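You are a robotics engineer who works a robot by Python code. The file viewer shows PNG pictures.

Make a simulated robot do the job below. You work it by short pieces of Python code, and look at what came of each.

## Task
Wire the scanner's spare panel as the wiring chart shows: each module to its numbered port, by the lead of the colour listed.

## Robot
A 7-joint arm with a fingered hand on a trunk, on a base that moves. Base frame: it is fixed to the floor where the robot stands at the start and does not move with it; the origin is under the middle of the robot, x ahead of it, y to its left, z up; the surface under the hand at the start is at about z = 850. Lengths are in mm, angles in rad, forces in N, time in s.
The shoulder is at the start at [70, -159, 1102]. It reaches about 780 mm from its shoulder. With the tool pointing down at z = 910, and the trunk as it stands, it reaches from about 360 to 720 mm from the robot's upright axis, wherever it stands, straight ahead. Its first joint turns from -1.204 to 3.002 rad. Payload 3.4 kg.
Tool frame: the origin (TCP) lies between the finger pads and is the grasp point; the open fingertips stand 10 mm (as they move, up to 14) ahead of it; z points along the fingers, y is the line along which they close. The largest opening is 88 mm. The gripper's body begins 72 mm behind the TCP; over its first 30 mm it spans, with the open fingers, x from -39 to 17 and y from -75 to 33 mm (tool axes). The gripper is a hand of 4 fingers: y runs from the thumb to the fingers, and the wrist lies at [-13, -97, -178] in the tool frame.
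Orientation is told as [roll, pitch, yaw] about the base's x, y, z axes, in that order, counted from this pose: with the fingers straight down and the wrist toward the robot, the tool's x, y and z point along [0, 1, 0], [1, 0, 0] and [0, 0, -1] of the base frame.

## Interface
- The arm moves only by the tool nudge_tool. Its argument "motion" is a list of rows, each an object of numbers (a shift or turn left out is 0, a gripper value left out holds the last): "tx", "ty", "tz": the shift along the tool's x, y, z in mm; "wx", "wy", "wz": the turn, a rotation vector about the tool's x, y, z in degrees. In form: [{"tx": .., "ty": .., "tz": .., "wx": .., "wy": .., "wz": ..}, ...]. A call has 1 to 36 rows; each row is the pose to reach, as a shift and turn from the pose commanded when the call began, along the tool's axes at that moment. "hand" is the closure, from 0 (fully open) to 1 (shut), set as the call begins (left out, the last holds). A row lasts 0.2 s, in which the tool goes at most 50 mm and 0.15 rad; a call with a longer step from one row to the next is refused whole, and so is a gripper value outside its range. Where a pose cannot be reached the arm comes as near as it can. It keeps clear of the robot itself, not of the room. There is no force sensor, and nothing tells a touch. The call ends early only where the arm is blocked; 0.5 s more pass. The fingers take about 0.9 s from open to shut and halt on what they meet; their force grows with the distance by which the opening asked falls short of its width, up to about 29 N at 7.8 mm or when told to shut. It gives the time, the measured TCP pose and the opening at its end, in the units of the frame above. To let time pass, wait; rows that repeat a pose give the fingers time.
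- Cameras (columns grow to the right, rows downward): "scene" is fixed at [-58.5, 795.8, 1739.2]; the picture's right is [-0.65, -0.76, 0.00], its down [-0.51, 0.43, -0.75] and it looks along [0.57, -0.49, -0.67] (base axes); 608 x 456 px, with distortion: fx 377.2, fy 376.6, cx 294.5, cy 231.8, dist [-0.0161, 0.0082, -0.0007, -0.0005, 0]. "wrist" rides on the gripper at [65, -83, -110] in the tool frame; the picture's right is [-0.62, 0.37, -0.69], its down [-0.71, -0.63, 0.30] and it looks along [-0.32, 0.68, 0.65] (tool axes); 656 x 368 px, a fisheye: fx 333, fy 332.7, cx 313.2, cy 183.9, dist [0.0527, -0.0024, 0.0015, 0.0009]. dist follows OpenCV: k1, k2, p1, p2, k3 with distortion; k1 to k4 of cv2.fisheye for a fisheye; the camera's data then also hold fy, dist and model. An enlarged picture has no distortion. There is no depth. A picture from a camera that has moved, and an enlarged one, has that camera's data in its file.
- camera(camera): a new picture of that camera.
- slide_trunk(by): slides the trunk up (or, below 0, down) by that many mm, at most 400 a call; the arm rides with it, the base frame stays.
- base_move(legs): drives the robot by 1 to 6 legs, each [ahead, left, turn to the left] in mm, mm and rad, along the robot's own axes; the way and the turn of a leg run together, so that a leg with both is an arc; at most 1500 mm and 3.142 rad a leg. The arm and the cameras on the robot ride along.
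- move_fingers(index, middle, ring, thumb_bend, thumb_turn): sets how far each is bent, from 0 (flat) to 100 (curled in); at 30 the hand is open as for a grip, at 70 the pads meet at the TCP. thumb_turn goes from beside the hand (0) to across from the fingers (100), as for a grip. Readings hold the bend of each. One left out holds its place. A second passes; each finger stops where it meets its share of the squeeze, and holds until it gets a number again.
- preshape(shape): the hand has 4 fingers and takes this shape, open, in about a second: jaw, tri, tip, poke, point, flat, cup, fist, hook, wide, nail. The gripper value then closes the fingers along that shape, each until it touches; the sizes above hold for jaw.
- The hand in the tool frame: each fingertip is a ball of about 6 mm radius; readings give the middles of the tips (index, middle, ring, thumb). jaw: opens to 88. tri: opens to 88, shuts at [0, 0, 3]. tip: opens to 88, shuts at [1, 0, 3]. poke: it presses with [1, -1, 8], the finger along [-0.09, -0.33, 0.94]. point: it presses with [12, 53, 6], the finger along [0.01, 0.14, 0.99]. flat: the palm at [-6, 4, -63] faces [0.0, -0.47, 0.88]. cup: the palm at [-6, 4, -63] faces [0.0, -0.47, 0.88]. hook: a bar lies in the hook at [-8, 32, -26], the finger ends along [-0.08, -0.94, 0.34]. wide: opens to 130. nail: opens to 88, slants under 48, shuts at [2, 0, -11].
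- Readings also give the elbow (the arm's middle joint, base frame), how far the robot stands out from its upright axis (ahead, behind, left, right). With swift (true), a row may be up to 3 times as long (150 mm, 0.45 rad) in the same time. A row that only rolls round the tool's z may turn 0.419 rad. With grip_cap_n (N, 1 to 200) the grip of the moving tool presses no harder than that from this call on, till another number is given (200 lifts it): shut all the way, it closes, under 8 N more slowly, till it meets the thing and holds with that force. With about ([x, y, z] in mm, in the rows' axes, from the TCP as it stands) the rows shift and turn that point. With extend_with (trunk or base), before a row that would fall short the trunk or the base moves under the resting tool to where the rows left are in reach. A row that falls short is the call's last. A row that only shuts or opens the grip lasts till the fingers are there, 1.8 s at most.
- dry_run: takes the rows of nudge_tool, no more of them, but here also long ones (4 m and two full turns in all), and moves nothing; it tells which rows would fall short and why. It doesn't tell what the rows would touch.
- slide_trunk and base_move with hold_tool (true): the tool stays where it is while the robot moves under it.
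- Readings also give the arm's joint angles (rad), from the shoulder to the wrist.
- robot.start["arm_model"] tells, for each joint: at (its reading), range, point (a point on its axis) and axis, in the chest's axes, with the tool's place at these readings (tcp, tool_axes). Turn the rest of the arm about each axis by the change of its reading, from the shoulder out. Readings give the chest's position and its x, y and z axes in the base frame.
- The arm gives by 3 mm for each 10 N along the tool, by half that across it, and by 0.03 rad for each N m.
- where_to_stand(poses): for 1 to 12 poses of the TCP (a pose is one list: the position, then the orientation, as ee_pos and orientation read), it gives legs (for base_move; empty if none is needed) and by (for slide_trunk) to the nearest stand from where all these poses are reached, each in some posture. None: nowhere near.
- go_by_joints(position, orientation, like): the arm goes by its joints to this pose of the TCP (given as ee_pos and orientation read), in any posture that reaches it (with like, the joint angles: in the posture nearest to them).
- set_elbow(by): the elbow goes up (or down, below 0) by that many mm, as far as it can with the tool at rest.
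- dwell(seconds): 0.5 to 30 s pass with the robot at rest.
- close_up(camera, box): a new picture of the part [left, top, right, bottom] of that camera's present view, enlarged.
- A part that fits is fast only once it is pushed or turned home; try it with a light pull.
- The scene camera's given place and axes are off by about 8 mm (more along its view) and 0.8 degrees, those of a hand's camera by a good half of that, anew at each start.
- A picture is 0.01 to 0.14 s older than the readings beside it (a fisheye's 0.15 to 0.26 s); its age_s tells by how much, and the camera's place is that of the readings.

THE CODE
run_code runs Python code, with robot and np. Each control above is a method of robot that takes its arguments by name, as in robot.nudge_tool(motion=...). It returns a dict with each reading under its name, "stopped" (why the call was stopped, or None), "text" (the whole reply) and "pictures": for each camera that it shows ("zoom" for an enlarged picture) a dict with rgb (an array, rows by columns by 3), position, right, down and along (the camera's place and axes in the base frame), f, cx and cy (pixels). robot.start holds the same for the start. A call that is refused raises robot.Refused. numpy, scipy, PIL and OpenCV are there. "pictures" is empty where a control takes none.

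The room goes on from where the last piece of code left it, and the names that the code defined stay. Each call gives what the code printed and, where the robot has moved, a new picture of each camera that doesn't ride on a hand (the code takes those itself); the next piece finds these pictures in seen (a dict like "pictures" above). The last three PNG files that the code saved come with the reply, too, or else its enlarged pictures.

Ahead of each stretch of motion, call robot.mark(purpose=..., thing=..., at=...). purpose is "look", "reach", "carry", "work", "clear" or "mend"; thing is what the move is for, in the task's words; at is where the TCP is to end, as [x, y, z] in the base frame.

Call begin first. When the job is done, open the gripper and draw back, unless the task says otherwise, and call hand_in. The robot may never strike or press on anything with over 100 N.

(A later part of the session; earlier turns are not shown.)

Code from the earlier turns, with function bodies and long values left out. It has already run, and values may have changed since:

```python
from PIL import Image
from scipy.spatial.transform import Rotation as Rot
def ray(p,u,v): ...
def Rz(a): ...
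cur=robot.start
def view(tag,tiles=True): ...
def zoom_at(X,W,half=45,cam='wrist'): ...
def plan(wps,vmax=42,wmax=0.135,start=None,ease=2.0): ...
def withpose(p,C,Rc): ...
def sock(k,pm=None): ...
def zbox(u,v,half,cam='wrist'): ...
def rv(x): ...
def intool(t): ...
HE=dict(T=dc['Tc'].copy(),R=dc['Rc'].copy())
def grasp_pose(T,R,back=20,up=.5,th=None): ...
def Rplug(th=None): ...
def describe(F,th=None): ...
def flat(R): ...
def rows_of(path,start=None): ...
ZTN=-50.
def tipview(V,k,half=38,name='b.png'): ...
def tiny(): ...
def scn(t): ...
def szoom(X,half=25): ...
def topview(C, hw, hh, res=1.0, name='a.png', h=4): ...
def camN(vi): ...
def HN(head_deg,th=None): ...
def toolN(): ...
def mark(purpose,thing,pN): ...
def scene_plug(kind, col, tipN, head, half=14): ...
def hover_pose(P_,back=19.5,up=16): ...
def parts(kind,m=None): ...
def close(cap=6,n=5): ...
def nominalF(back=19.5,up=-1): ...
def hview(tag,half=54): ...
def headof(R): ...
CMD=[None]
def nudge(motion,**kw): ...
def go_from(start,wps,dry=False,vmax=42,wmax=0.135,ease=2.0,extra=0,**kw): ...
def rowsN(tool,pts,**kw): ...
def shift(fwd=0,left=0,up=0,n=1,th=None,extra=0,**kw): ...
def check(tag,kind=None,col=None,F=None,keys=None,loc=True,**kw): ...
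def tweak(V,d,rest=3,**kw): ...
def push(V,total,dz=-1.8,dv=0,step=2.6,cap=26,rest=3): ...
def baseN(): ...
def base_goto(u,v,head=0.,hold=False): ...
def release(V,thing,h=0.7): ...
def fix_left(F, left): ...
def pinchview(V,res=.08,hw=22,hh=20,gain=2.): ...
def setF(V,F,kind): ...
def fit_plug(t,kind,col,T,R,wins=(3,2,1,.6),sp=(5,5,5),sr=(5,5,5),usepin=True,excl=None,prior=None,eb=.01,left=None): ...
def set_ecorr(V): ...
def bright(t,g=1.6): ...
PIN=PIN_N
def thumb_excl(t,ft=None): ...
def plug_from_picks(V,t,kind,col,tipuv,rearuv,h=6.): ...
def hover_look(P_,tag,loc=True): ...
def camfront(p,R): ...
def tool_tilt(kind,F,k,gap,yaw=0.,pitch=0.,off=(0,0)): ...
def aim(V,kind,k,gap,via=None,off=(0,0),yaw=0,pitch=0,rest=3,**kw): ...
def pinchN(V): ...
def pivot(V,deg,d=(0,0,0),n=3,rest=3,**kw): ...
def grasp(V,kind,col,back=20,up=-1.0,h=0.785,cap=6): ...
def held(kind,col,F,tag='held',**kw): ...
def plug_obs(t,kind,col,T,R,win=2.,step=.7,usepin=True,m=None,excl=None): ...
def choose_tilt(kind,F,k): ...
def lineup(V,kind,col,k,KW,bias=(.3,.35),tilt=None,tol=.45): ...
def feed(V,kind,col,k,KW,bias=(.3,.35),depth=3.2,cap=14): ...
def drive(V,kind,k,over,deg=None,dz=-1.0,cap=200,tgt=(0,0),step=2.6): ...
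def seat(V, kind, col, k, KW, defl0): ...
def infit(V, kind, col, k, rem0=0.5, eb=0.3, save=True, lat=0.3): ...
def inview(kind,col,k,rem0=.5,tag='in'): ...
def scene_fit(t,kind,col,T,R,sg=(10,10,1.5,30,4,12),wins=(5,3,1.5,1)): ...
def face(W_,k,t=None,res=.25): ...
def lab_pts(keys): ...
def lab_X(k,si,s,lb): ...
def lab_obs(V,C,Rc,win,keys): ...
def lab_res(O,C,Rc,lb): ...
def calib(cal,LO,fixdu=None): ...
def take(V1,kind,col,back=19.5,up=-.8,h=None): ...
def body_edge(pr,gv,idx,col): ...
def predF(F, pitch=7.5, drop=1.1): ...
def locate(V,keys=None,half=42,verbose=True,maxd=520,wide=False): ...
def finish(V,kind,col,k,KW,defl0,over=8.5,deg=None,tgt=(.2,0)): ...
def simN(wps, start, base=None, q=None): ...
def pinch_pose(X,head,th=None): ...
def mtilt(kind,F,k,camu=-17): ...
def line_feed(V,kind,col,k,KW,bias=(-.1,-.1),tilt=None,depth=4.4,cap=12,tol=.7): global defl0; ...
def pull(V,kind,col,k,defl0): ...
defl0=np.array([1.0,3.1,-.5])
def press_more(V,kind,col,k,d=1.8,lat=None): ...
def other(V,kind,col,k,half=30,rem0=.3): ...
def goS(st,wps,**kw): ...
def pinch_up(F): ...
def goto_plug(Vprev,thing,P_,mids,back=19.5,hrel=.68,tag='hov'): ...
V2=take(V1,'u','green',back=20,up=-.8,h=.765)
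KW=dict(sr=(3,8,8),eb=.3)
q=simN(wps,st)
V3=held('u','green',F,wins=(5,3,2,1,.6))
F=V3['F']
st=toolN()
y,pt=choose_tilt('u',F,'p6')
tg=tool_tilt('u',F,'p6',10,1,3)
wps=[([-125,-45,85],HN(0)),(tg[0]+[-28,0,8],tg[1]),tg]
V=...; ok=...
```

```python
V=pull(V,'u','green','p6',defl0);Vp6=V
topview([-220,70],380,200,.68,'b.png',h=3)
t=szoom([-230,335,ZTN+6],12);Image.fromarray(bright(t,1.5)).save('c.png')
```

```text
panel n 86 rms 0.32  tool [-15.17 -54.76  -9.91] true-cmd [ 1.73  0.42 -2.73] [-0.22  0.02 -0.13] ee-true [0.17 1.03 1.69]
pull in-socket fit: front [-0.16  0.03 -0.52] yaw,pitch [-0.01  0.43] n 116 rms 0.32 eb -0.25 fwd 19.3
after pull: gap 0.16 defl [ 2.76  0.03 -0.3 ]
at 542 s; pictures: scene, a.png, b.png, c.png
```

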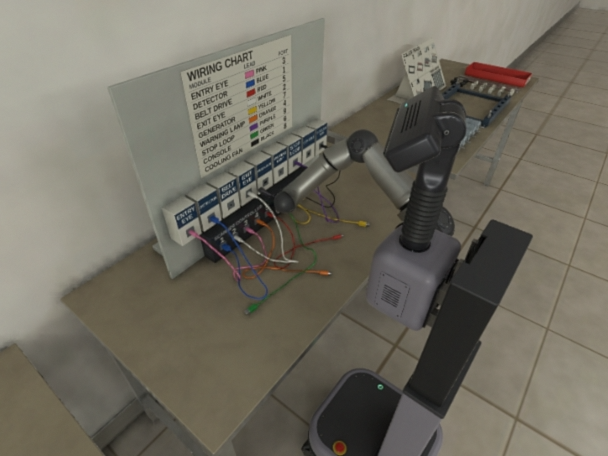

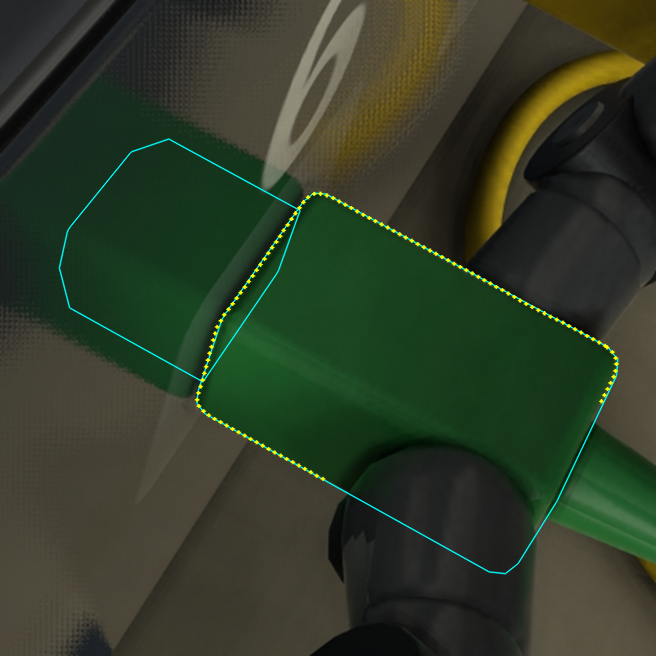

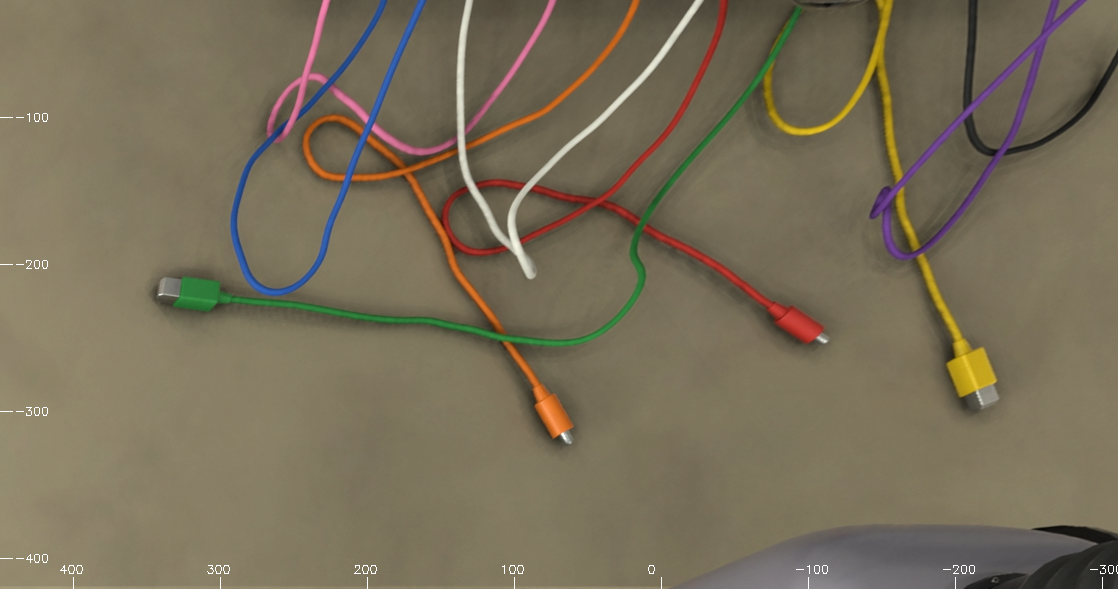

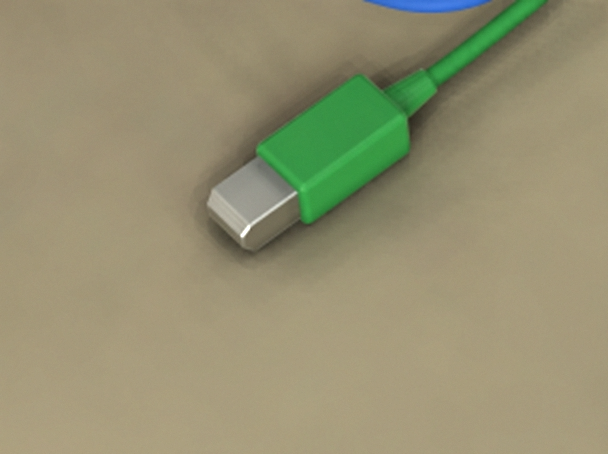

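```python
for roll in (0,90):
    F_=scene_fit(t,'u','green',np.array([-220,328,ZTN+6.]),Rz(np.radians(86))@rv([np.radians(roll),0,0]),sg=(10,10,1,6,4,12));print(roll,F_['T'],Rot.from_matrix(F_['R']).as_euler('ZYX',degrees=True),F_['n'],F_['rms'])
Pg=scene_plug('u','green',(-219,341),86);Image.fromarray(Pg['im']).save('a.png')
set_ecorr(Vp6);st=Vp6['tool'];hv=hover_pose(Pg,20,17)
mids=[([-130,-45,70],HN(3,32)),([-205,130,95],HN(45)),(hv[0]+[-8,-15,45],HN(80))]
wps=[(st[0]+[-10,0,20],st[1])]+mids+[hv,hover_pose(Pg,20,-1)]
q=simN(wps,st);print(q.min(0),q.max(0),q[-1])
r=robot.dry_run(motion=rows_of(plan(wps,45,.145,start=st),st));print(r['text'][:300])
```

```text
0 [-219.66  330.87  -44.38] [82.69 -0.84 -3.63] 84 0.16896454086456728
90 [-219.78  331.32  -44.11] [79.93  3.46 98.63] 68 0.11137654202480124
green front [-219.89  331.07  -44.  ] head 82.3 n 61
[ 1.8  -0.02  0.49  1.65  0.67  1.12 -0.43  0.  ] [ 2.56  0.55  1.16  2.42  1.38  1.36 -0.01  0.  ] [ 1.8  -0.01  1.04  2.    0.67  1.14 -0.43  0.  ]
every row is in reach
fingertips at the last pose, as now bent (base frame): [[538.0, 439.0, 858.0], [528.0, 410.0, 888.0], [528.0, 395.0, 886.0], [516.0, 436.0, 859.0]]
at 542 s; pictures: scene, a.png
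```

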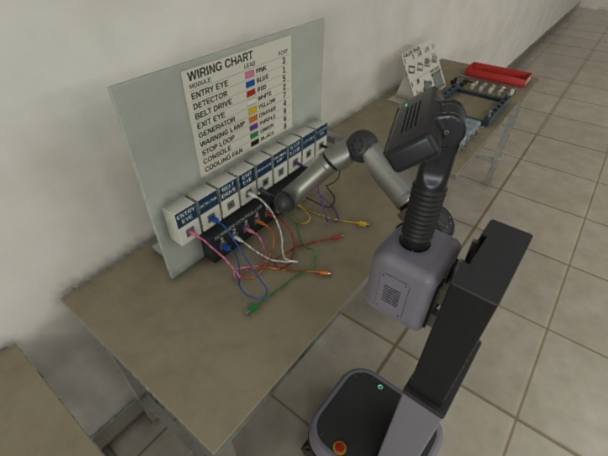

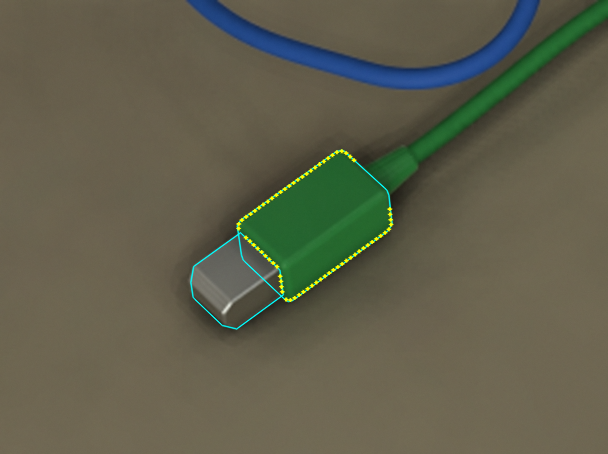

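```python
V1=goto_plug(Vp6,'green lead',Pg,mids,back=20,hrel=.66);print(toolN()[0]-CMD[0][0])
Image.fromarray(np.asarray(V1['W']['rgb']).astype(np.uint8)).save('b.png')
```

```text
[ 1.86 -0.    0.5   1.65  0.72  1.12 -0.44  0.  ] [ 2.56  0.55  1.16  2.42  1.38  1.36 -0.01  0.  ]
20 rows t 547.5 q [ 2.2  -0.23  0.88  2.04  0.81  0.86 -0.12]
front from pinch (fwd,left,up) [ 21.14  -4.87 -19.11] axis at pinch [ -4.85 -19.11] yaw -0.1 pitch(up) 0.0 roll 0.2 n 150 rms 0.19 sd [0.02 0.17 0.27]
plug by readings [-218.05  331.84  -44.06] expected [-219.89  331.07  -44.  ]
[-3.13  0.29  2.05]
at 548 s; pictures: scene, a.png, b.png
```

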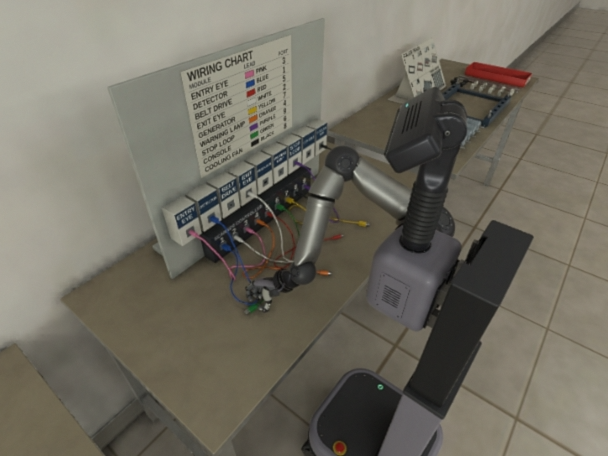

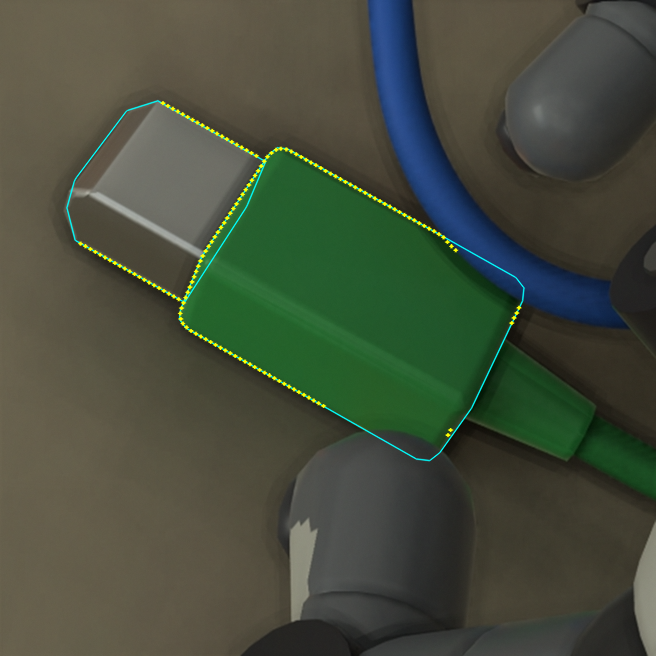

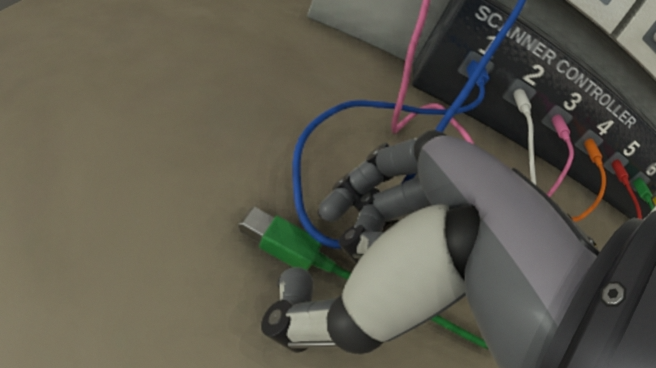

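```python
ts=szoom([-205,295,ZTN+25],24);Image.fromarray(bright(ts,1.5)).resize((1216,908),Image.LANCZOS).save('a.png')
tw=zbox(335,190,110);Image.fromarray(bright(tw,1.5)).save('b.png')
```

```text
at 548 s; pictures: a.png, b.png
```

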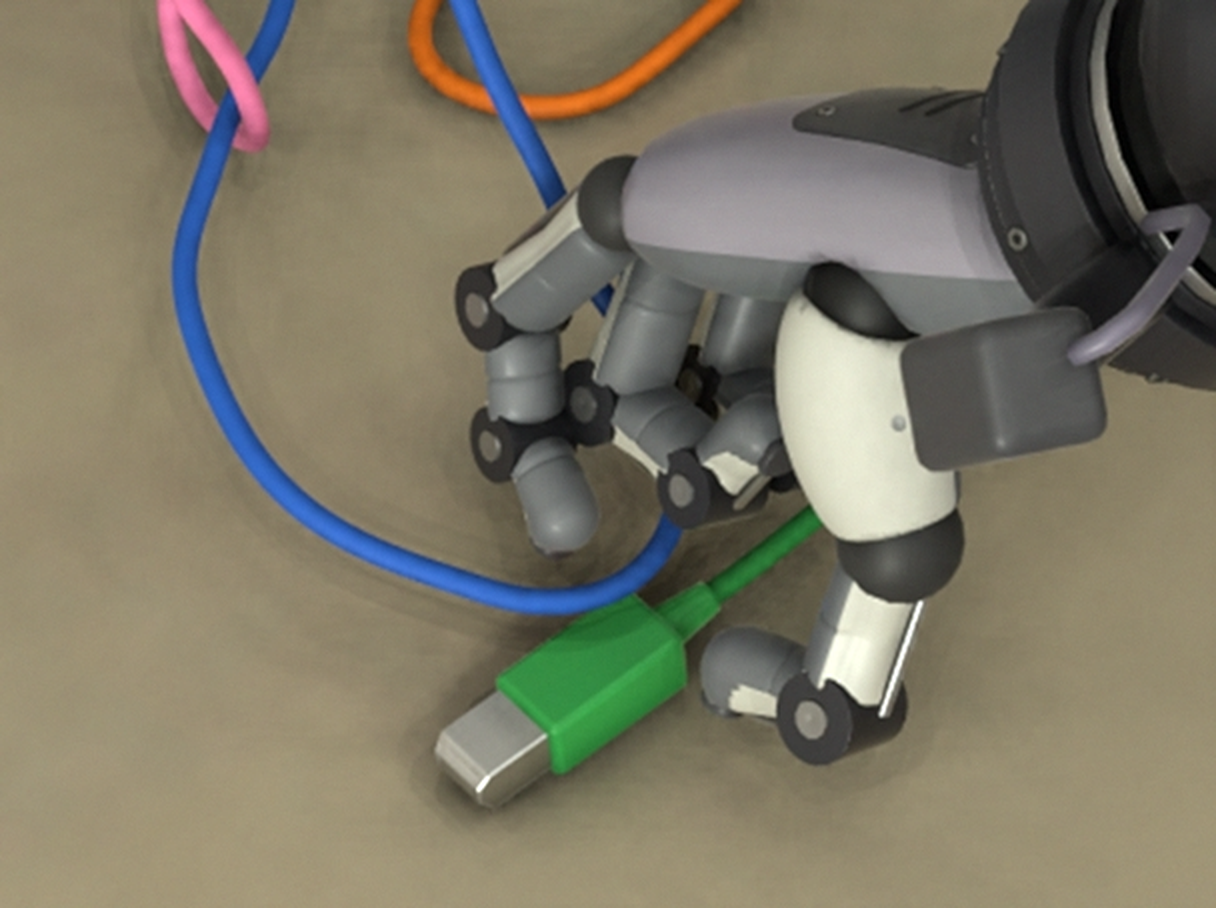

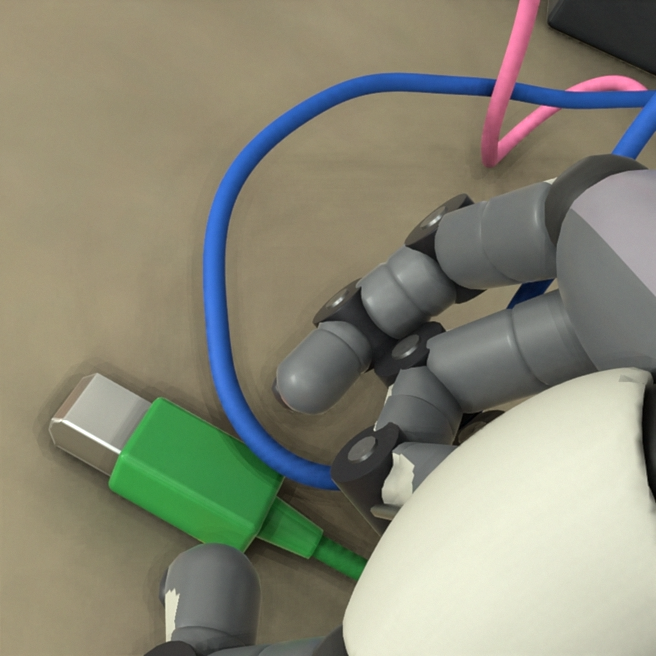

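```python
p,R=V1['toolE'];T=p+R@V1['F']['T'];Rp=flat(R@V1['F']['R']);Pg=dict(Pg,T=T,R=Rp);I=np.array(cur['fingertips'][0])
a=T+Rp@[-33,1,24]-R@I;print(a-p)
mark('mend','green lead',a);rowsN((p,R),[[0,0,6],[-6,-1,11],(a-p)*[.7,.7,0]+[0,0,10],a-p]+[a-p]*4)
V1=view('gr3',False);V1['toolE']=toolN();tw=zbox(335,190,110);Image.fromarray(bright(tw,1.5)).save('b.png')
ts=szoom([-215,295,ZTN+25],24);Image.fromarray(bright(ts,1.5)).resize((1216,908),Image.LANCZOS).save('a.png')
```

```text
[-18.38  -9.61   6.3 ]
at 549 s; pictures: scene, b.png, a.png
```

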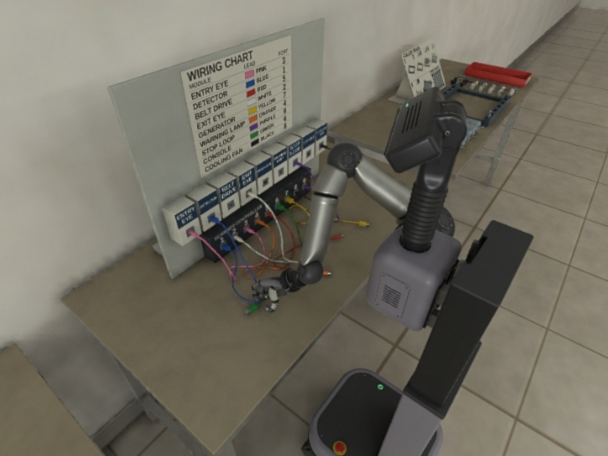

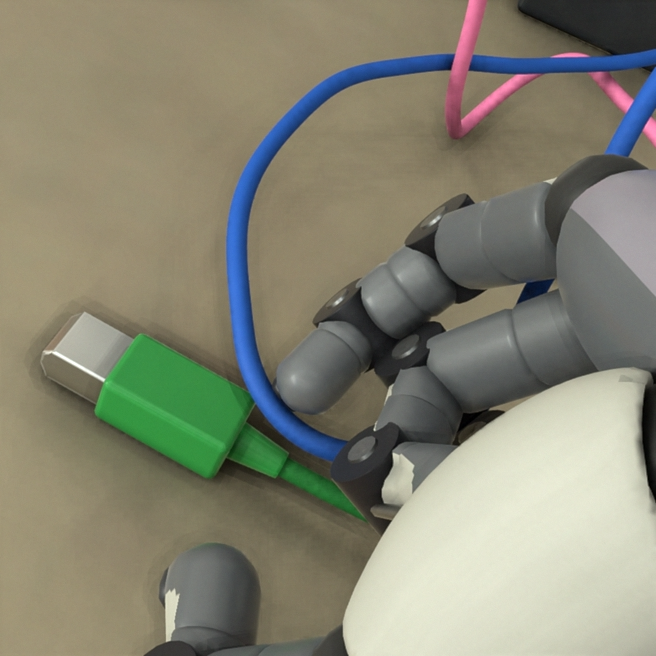

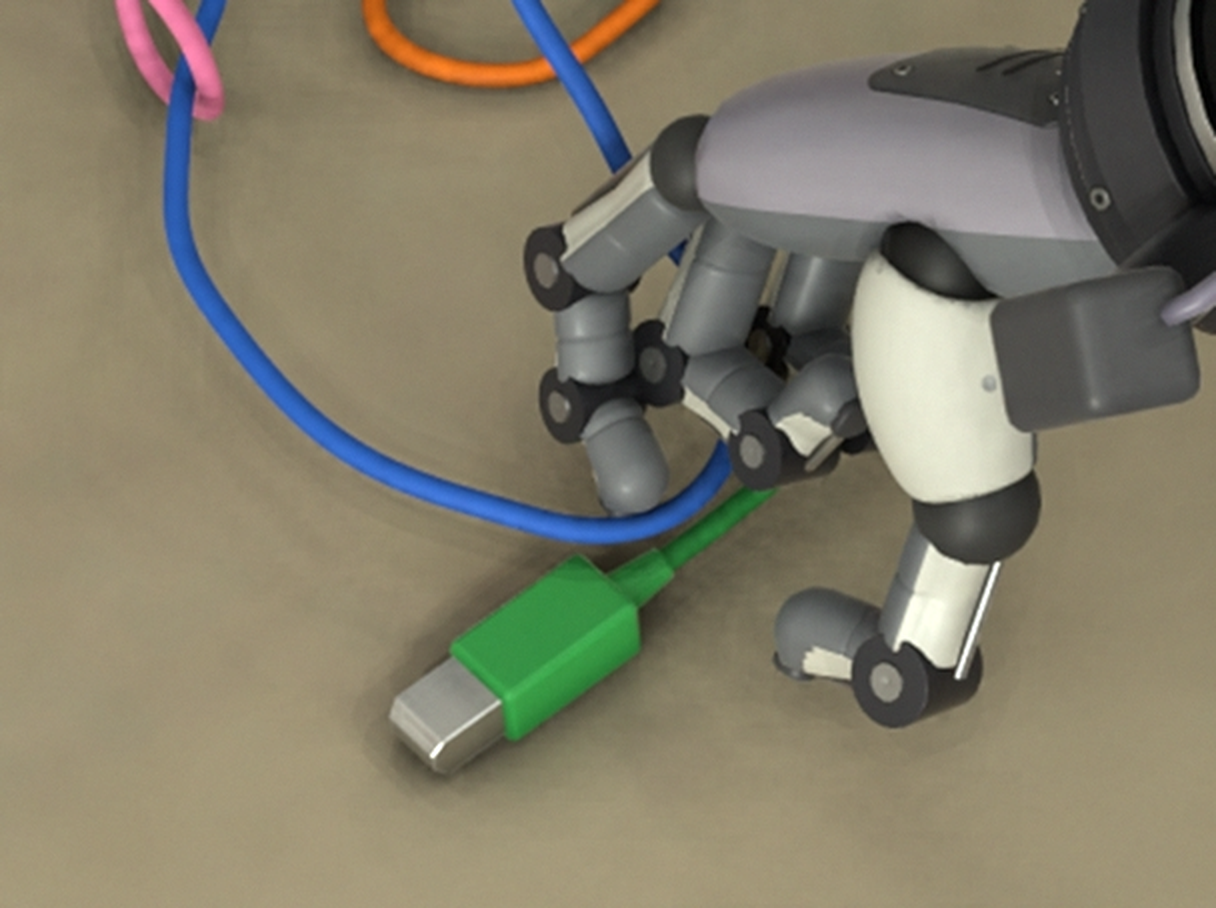

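```python
st=V1['toolE'];hv=hover_pose(Pg,20,7.5);d=Pg['R'][:,0]
mark('mend','green lead',hv[0])
goS(st,[(st[0]+[7,0,14],st[1]),(st[0]+[12,3,36],st[1]),(hv[0]+d*38+[0,0,42],hv[1]),(hv[0]+d*52+[0,0,12],hv[1]),(hv[0]+d*42,hv[1]),hv],vmax=16,ease=1.2,extra=4)
V1=view('gr4',False);V1['toolE']=toolN();tw=zbox(335,190,110);Image.fromarray(bright(tw,1.5)).save('b.png');p,R=V1['toolE']
V1['h']=zoom_at(PIN+Rplug()@[9,0,-6],intool(V1['W']),58)
V1['F']=fit_plug(V1['h'],'u','green',R.T@(Pg['T']-p),R.T@Pg['R'],wins=(5,3,2,1,.6),sp=(6,6,.7),sr=(1,1.,8),excl=thumb_excl(V1['h']),eb=.3);describe(V1['F']);Image.fromarray(V1['F']['im']).save('c.png')
ts=szoom([-215,295,ZTN+25],24);Image.fromarray(bright(ts,1.5)).resize((1216,908),Image.LANCZOS).save('a.png')
```

```text
17 rows t 552.7 q [ 2.02 -0.13  0.93  2.    0.75  0.97 -0.27]
front from pinch (fwd,left,up) [19.51  3.24 -8.79] axis at pinch [ 3.24 -8.78] yaw 0.0 pitch(up) -0.0 roll 0.4 n 159 rms 0.20 sd [0.02 0.14 0.23]
at 553 s; pictures: scene, b.png, c.png, a.png
```

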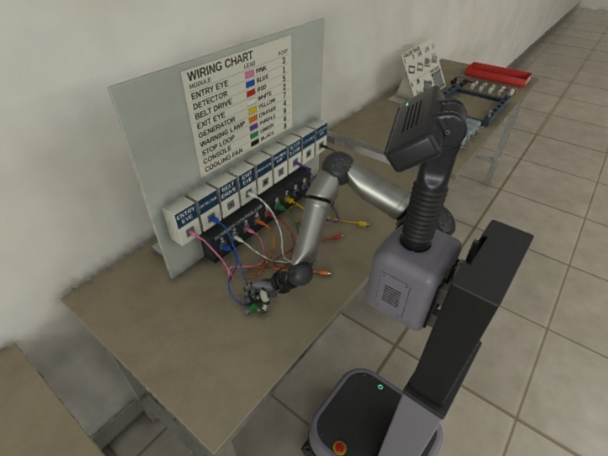

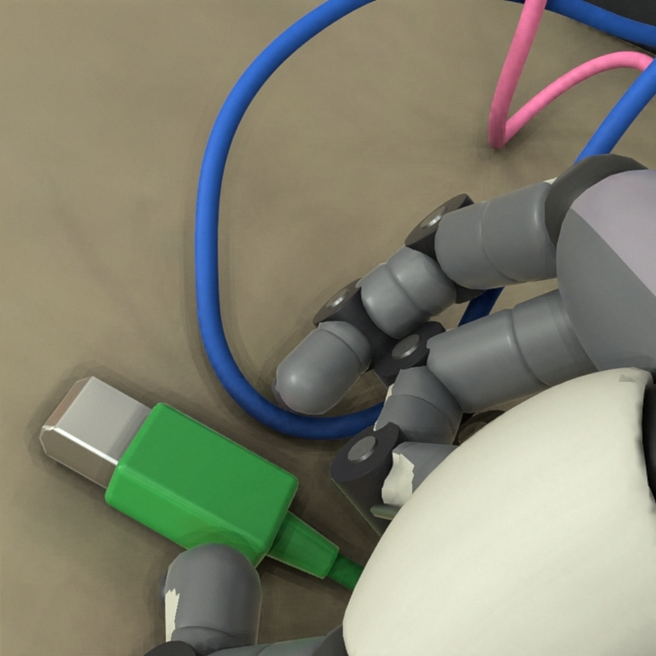

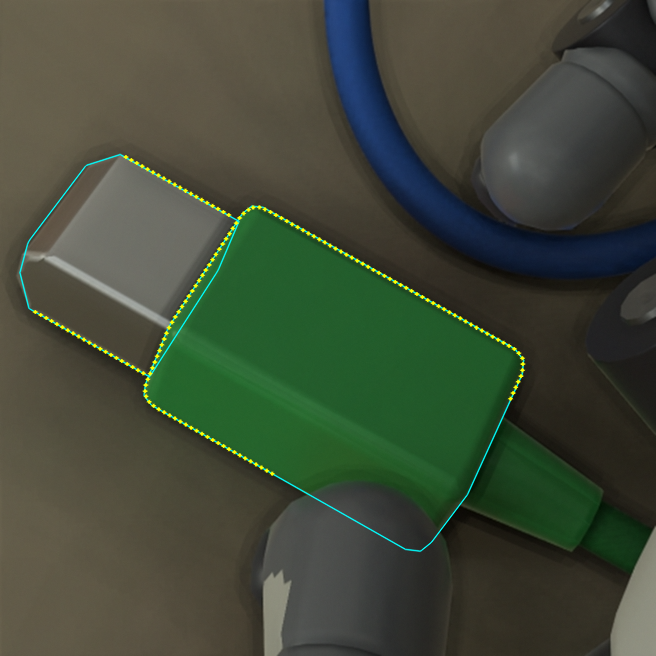

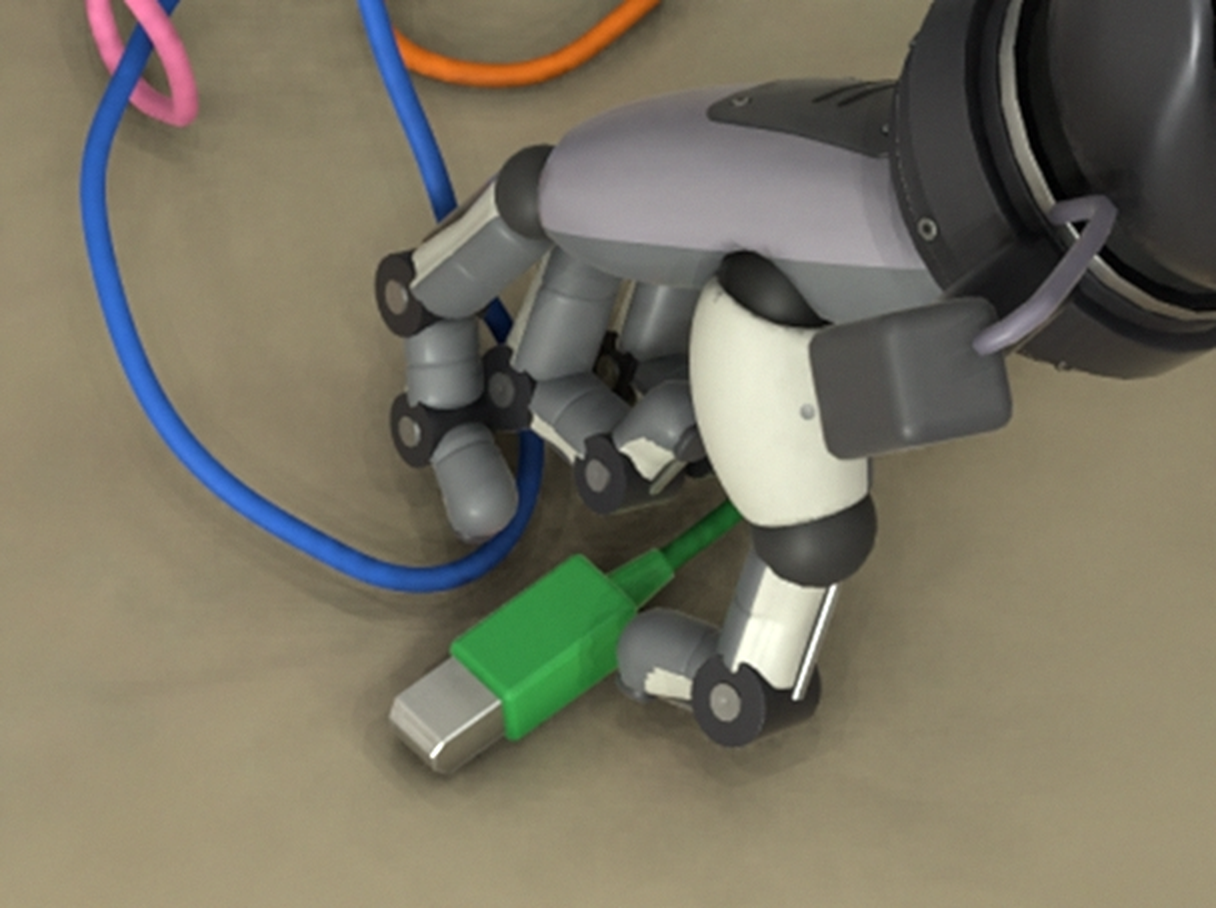

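```python
p,R=V1['toolE'];q=withpose(V1['h'],p+R@HE['T'],R@HE['R']);T=p+R@V1['F']['T'];Rp=flat(R@V1['F']['R'])
Fs=scene_fit(ts,'u','green',T,Rp,sg=(5,5,.01,1,1,4));off=T-Fs['T'];print('scene offset',off,Fs['n'])
sc_pts=np.array([(93,200),(105,290),(135,380),(175,440),(230,495),(290,535),(350,565),(410,578),(460,570),(500,545),(523,510),(532,470),(530,435)])/2.
from scipy.interpolate import splprep,splev
tck,_=splprep(sc_pts.T,s=1);S_=np.array(splev(np.linspace(0,1,300),tck)).T;rs=[ray(scn(ts),*uv) for uv in S_]
for uv in ((347,10),(358,80),(385,150),(425,200),(480,238),(540,255),(590,257),(640,247)):
    o,dd=ray(q,*uv);best=None
    for o2,d2 in rs:
        A=np.stack([dd,-d2],1);s=np.linalg.lstsq(A,o2+off-o,rcond=None)[0];X=o+dd*s[0];e=np.linalg.norm(X-(o2+off+d2*s[1]))
        h=X[2]-T[2]+6
        if 0<h<45 and (best is None or e<best[0]): best=(e,X)
    print(uv,'err %.2f'%best[0],Rp.T@(best[1]-T)+[0,0,6])
print('index',Rp.T@(p+R@np.array(cur['fingertips'][0])-T)+[0,0,6],'thumb',Rp.T@(p+R@np.array(cur['fingertips'][3])-T)+[0,0,6]);tiny()
```

```text
scene offset [0.36 0.9  0.  ] 62
(347, 10) err 0.11 [  1.96 -30.33  11.42]
(358, 80) err 0.05 [ -2.08 -25.46   9.45]
(385, 150) err 0.02 [-8.11 -3.99 29.63]
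(425, 200) err 0.28 [-12.43 -18.45   8.12]
(480, 238) err 0.04 [-18.47 -22.8    1.56]
(540, 255) err 0.08 [-23.74 -21.93   4.8 ]
(590, 257) err 0.11 [-27.71 -23.49   6.06]
(640, 247) err 0.13 [-31.13 -25.58   8.13]
index [-19.41 -24.05  13.34] thumb [-20.18  18.95  13.75]
at 553 s; pictures: a.png
```

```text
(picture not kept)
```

```python
import inspect
print(V1.keys())
print(toolN())
r=robot.camera(camera='wrist')
from PIL import Image
Image.fromarray(r['pictures']['wrist']['rgb']).resize((1312,736),Image.LANCZOS).save('w.png')
```

```text
dict_keys(['tag', 'W', 'tiles', 'rd', 'toolE', 'h', 'F'])
(array([-217.78,  315.17,  -47.01]), array([[ 0.12,  0.99,  0.06],
       [ 0.87, -0.13,  0.48],
       [ 0.48, -0.  , -0.87]]))
at 553 s; pictures: w.png
```

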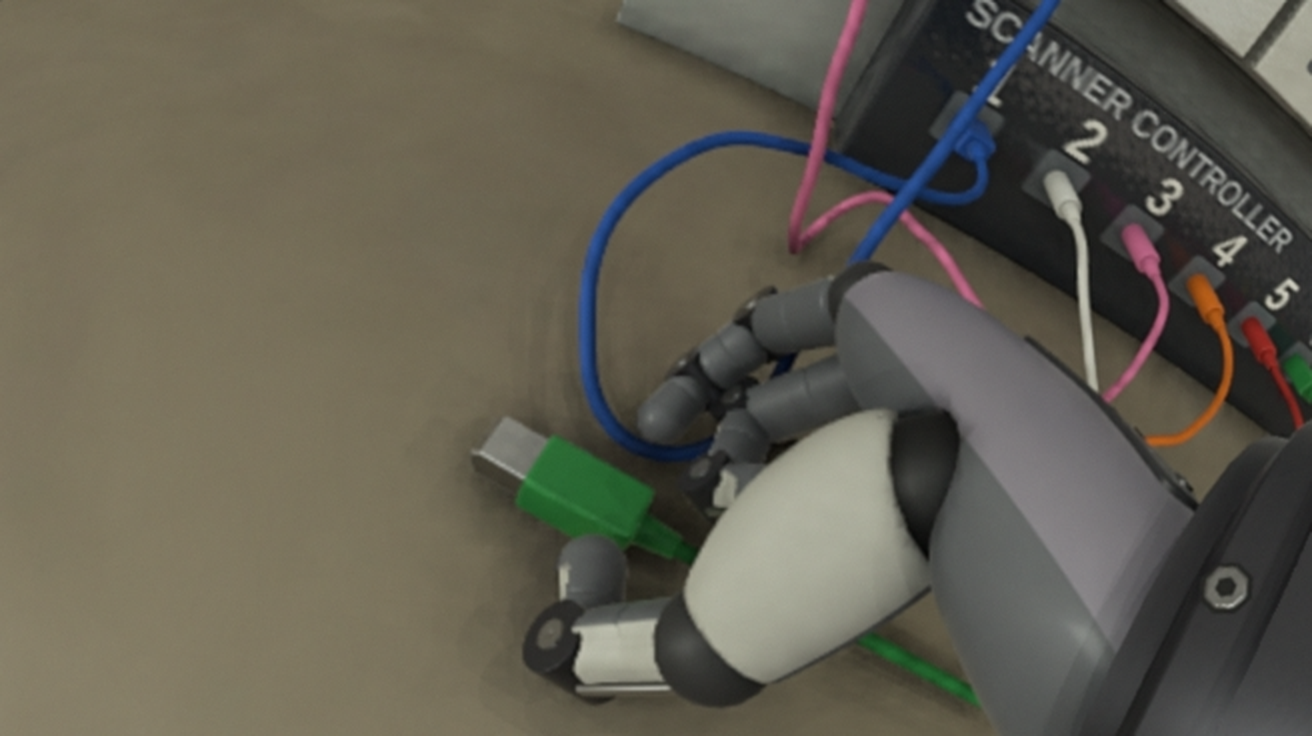

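```python
im=topview([-200,100],420,220,.8,'t.png')
```

```text
at 553 s; pictures: t.png
```

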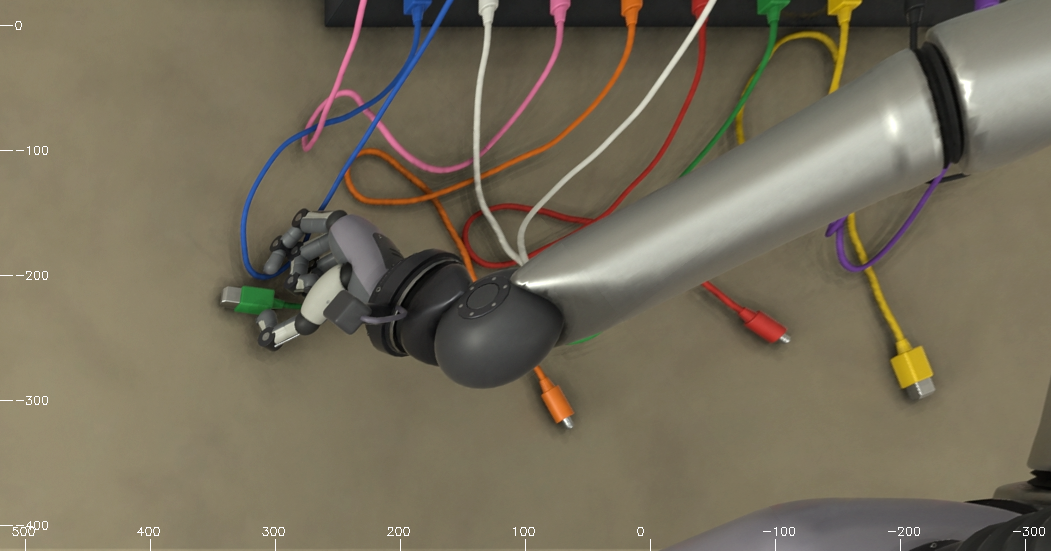

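```python
p,R=V1['toolE'];T=p+R@V1['F']['T'];Rp=R@V1['F']['R']
g=grasp_pose(T,Rp,20,-.8);print(g[0],p,g[0]-p,np.degrees(Rot.from_matrix(g[1]@R.T).as_rotvec()))
mark('reach','green lead',g[0])
mid=(np.array([g[0][0],g[0][1],p[2]-.5]),g[1])
path=[(p+(mid[0]-p)*.6,g[1]),mid,mid,(mid[0]+(g[0]-mid[0])*.4,g[1]),(mid[0]+(g[0]-mid[0])*.8,g[1]),g,g,g]
r=nudge(rows_of(path,(p,R)),hand=.775)
print(cur['finger_gap'],cur['fingertips'],toolN()[0]-g[0])
V=check('pre','u','green',nominalF(20,-.5),loc=False,wins=(4,3,2,1,.6),sr=(2,6,6),eb=.3)
Image.fromarray(np.asarray(V['W']['rgb']).astype(np.uint8)).resize((1312,736),Image.LANCZOS).save('w.png')
```

```text
[-221.06  315.13  -56.58] [-217.78  315.17  -47.01] [-3.28 -0.04 -9.58] [ 0.   -0.06  0.01]
20.7 [[1.7, 16.3, -11.0], [-6.3, -3.4, -40.1], [-21.0, -5.8, -47.2], [2.3, -17.1, -11.8]] [-2.64 -0.07  2.18]
front from pinch (fwd,left,up) [19.63  1.37  0.73] axis at pinch [ 0.33 -0.22] yaw 3.0 pitch(up) 2.8 roll -0.2 n 167 rms 0.17 sd [0.01 0.14 0.21]
at 554 s; pictures: scene, a.png, w.png
```

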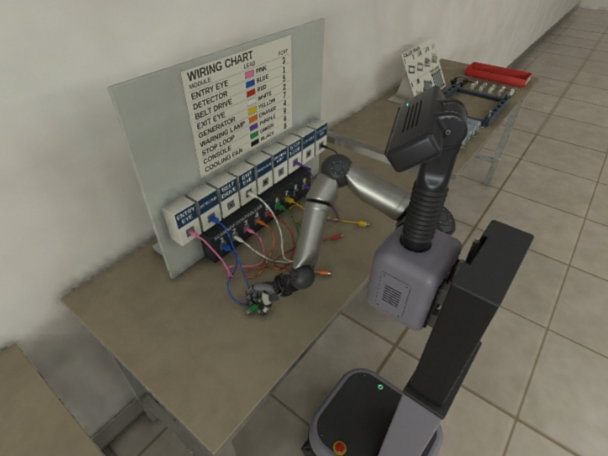

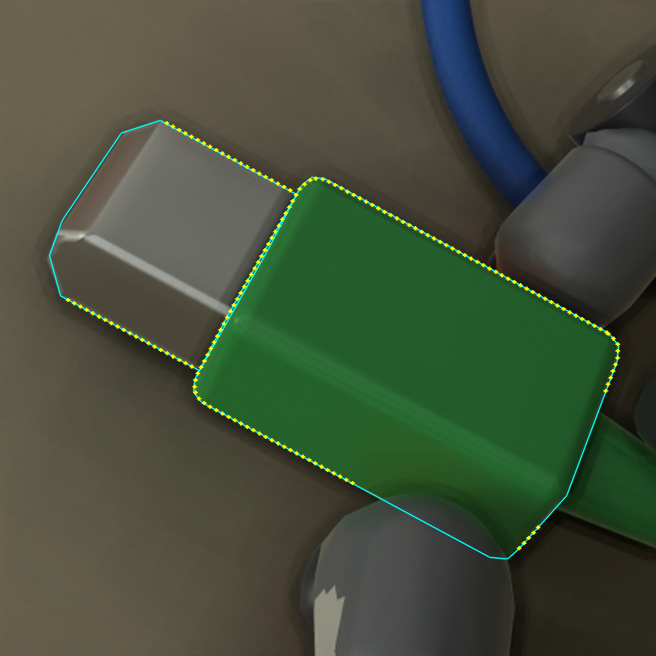

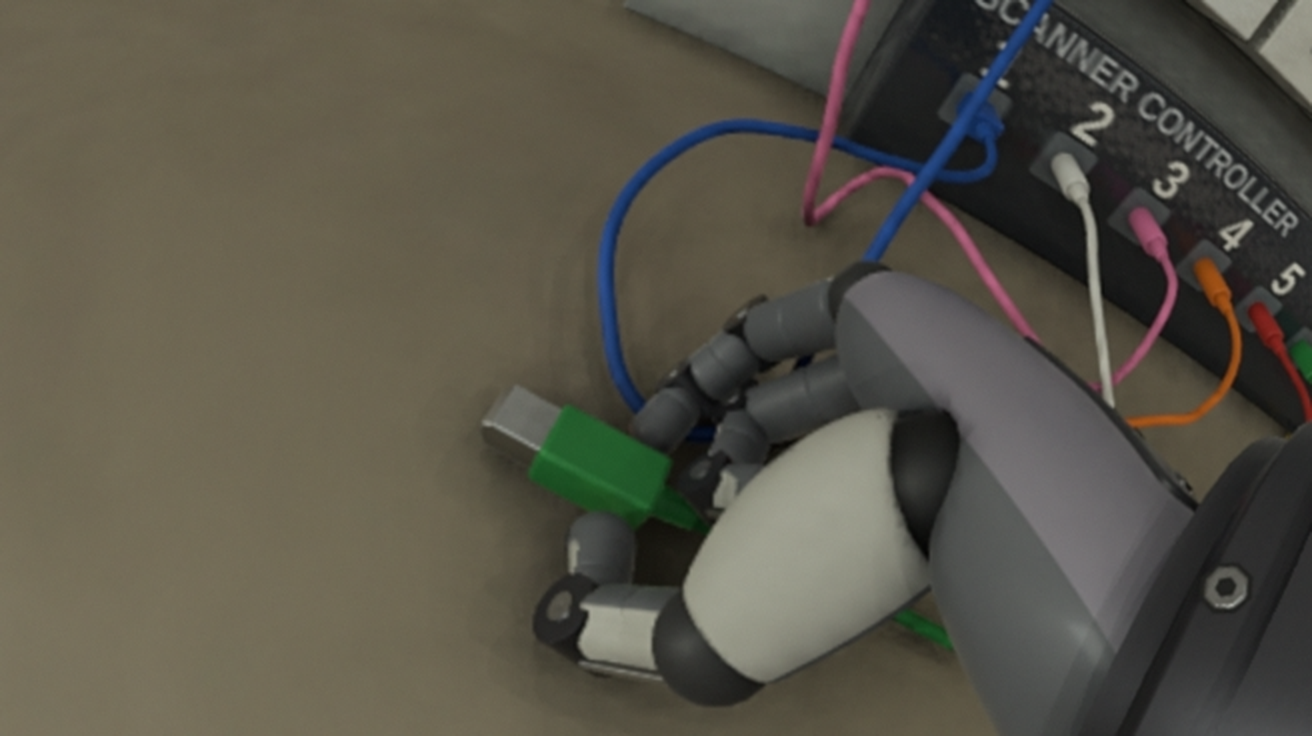

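```python
close(6,4)
V2=check('grip','u','green',nominalF(20,-.5),loc=False,wins=(4,3,2,1,.6),sr=(2,6,6),eb=.3);print('gap',cur['finger_gap'],cur['fingertips'][0],cur['fingertips'][3],'read-cmd',toolN()[0]-CMD[0][0])
Image.fromarray(np.asarray(V2['W']['rgb']).astype(np.uint8)).resize((1312,736),Image.LANCZOS).save('w.png')
```

```text
front from pinch (fwd,left,up) [19.43  1.73  1.75] axis at pinch [0.57 0.59] yaw 3.4 pitch(up) 3.4 roll -0.5 n 159 rms 0.18 sd [0.01 0.14 0.21]
gap 11.2 [2.1, 11.7, -11.4] [1.7, -13.7, -12.2] read-cmd [-3.22 -0.79  2.59]
at 556 s; pictures: scene, a.png, w.png
```

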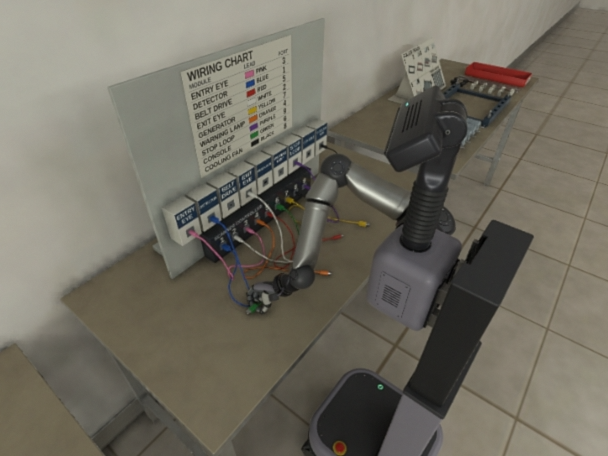

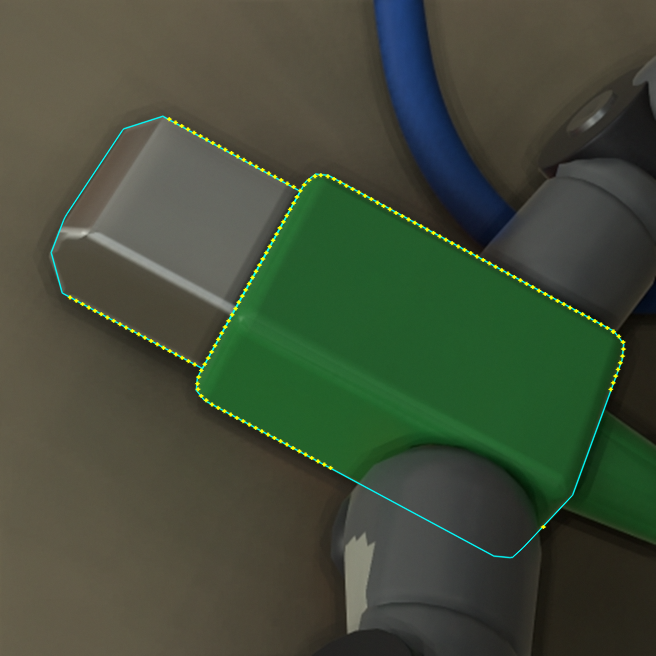

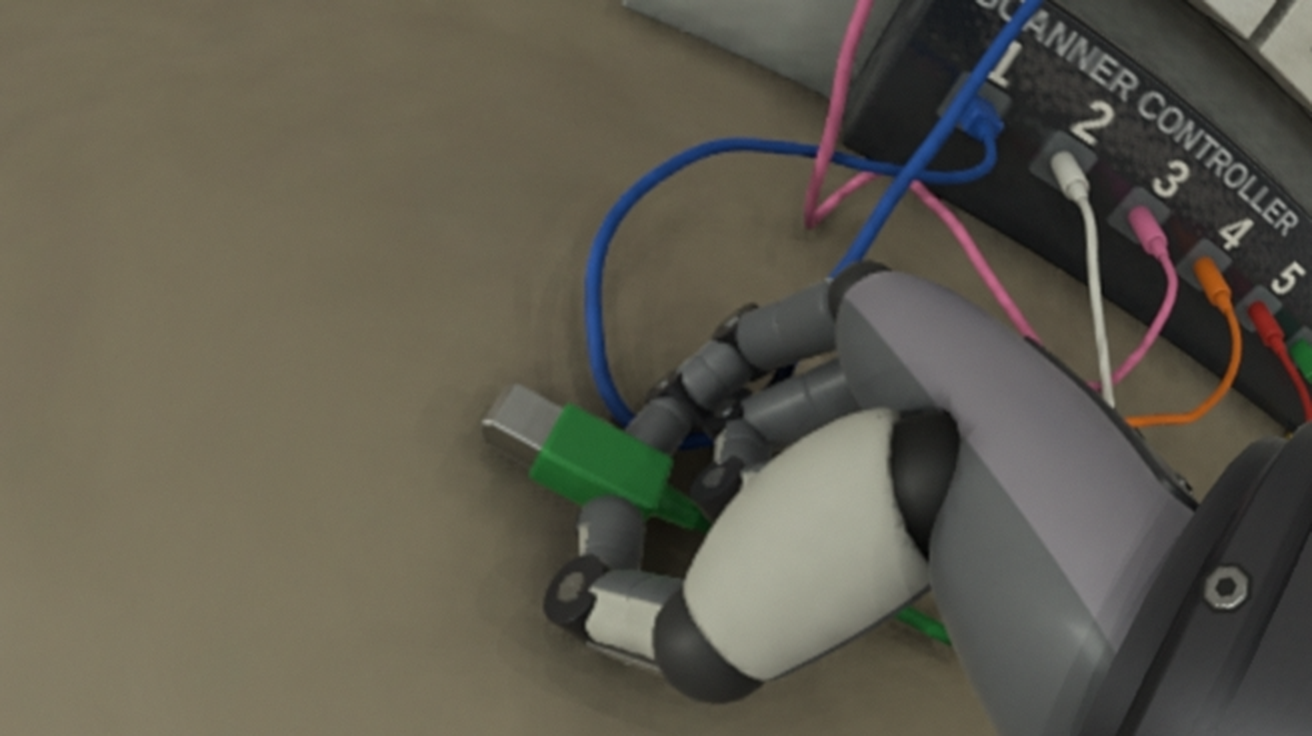

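```python
print([ (j['range']) for j in robot.start['arm_model']['joints']] if 'joints' in robot.start['arm_model'] else robot.start['arm_model'])
st=toolN();F=predF(V2['F'],8);tg=tool_tilt('u',F,'m8',9,1.5,3)
wps=[(st[0]+[-4,0,25],st[1]),(np.array([-240,290,50]),HN(76)),(np.array([-235,130,100]),HN(40)),(np.array([-215,-80,125]),HN(8)),(np.array([-130,-215,130]),HN(0)),(tg[0]+[-20,0,2],tg[1]),tg]
for b in [None,(-615,60),(-615,170)]:
    q=simN(wps,st,b);print(b,q.min(0),q.max(0),q[-1])
r=robot.dry_run(motion=rows_of(plan(wps,40,.145,start=st),st));print(r['text'][:300])
tiny()
```

```text
{'at': [2.53631, 0.60929, 0.9697, 1.62071, 1.83382, 1.15838, -2.26474], 'range': [[-1.15192, 2.96706], [-0.40143, 2.56563], [-2.56563, 2.56563], [0.03491, 2.51327], [-2.86234, 2.86234], [-2.00713, 2.00713], [-3.00197, 3.00197]], 'point': [[69.4, -91.0, 0.4], [69.4, -157.6, 0.5], [108.5, -205.6, 57.1], [220.7, -298.2, 191.2], [301.4, -247.7, 213.6], [442.4, -107.7, 220.0], [475.5, -107.8, 176.1]], 'axis': [[0.0, -1.0, 0.0011], [0.8226, -0.0006, -0.5686], [0.4662, -0.5716, 0.6752], [-0.4945, 0.4645, 0.7347], [0.7094, 0.7041, 0.0323], [-0.6135, 0.6394, -0.4634], [0.6022, -0.0008, -0.7983]], 'slides': [False, False, False, False, False, False, False], 'tcp': [539.4, -95.3, 42.2], 'tool_axes': [[0.0002, 1.0, -0.0008], [1.0, -0.0002, 0.0005], [0.0005, -0.0008, -1.0]]}
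None [ 1.96 -0.08  0.84  1.59  0.73  1.04 -0.91  0.  ] [ 2.55  1.3   1.27  2.49  1.42  1.79 -0.12 29.84] [ 2.21  0.99  0.93  1.59  1.15  1.47 -0.91  0.  ]
(-615, 60) [ 1.9  -0.27  0.76  1.65  0.85  1.04 -0.72  0.  ] [ 2.56  1.    1.35  2.44  1.56  1.7  -0.01  0.  ] [ 2.3   0.79  0.79  1.65  1.29  1.47 -0.72  0.  ]
(-615, 170) [ 2.    0.03  0.91  1.52  0.65  1.03 -1.03  0.  ] [ 2.52  1.45  1.2   2.49  1.33  1.84 -0.21 59.14] [ 2.13  1.07  1.03  1.52  1.08  1.46 -1.03  0.  ]
would fall short: row 11, 12, 13 (row 11: joint 4 at its end (1 is at the shoulder); short by 11.0 mm and 0.017 rad; another posture of the arm reaches the last pose; with extend_with the robot looks for a place from which the rows are in reach)
fingertips at the last pose, as now bent (base frame):
at 556 s; pictures: scene, a.png
```

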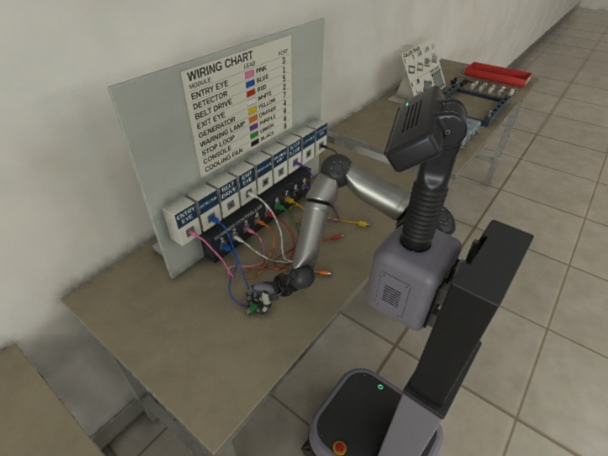

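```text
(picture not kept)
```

```python
KW=dict(sr=(3,8,8),eb=.3)
st=toolN();CMD[0]=st
wps=[(st[0]+[-4,0,25],st[1]),(np.array([-238,295,45]),HN(78)),(np.array([-225,150,95]),HN(50)),(np.array([-185,-20,118]),HN(20)),(np.array([-150,-170,128]),HN(3)),(np.array([-95,-232,128]),HN(0)),(tg[0]+[-20,0,2],tg[1]),tg]
q=simN(wps,st);print(q.min(0),q.max(0))
r=robot.dry_run(motion=rows_of(plan(wps,40,.145,start=st),st));print(r['text'][:200])
if 'every row is in reach' in r['text']:
    mark('carry','green lead',tg[0]);goS(st,wps,extra=4,wmax=.145,vmax=40,grip_cap_n=10)
    V=check('m','u','green',F,wins=(5,3,2,1,.6),**KW)
    Image.fromarray(np.asarray(V['W']['rgb']).astype(np.uint8)).resize((1312,736),Image.LANCZOS).save('w.png')
else: tiny()
```

```text
[ 1.96 -0.08  0.86  1.59  0.73  1.04 -0.9   0.  ] [ 2.49  1.23  1.25  2.47  1.31  1.72 -0.26  0.  ]
every row is in reach
fingertips at the last pose, as now bent (base frame): [[816.0, -82.0, 1029.0], [791.0, -73.0, 1058.0], [775.0, -74.0, 1058.0], [811.0, -59.0, 1030.0]]
25 rows t 561.4 q [ 2.4   0.85  0.62  1.58  1.32  1.31 -0.85]
plates {'m7': 34, 'm8': 40, 'm9': 37, 'p8': 12, 'p9': 25} sd [0.02 0.04 0.04] cam u -23.5
panel n 147 rms 0.14  tool [ -36.03 -241.75  117.6 ] true-cmd [ 3.13  0.86 -1.08] [ 0.31 -0.33  0.05] ee-true [1.62 1.21 0.28]
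front from pinch (fwd,left,up) [20.09  2.01  2.64] axis at pinch [ 1.03 -0.47] yaw 2.8 pitch(up) 8.8 roll 0.9 n 154 rms 0.19 sd [0.03 0.15 0.22]
 -> m8 tip [-5.64  1.27 -1.51] front [-18.68   0.4   -2.46] yaw,pitch [3.77 4.14] roll 1.4 gap 9.4
at 561 s; pictures: scene, a.png, w.png
```

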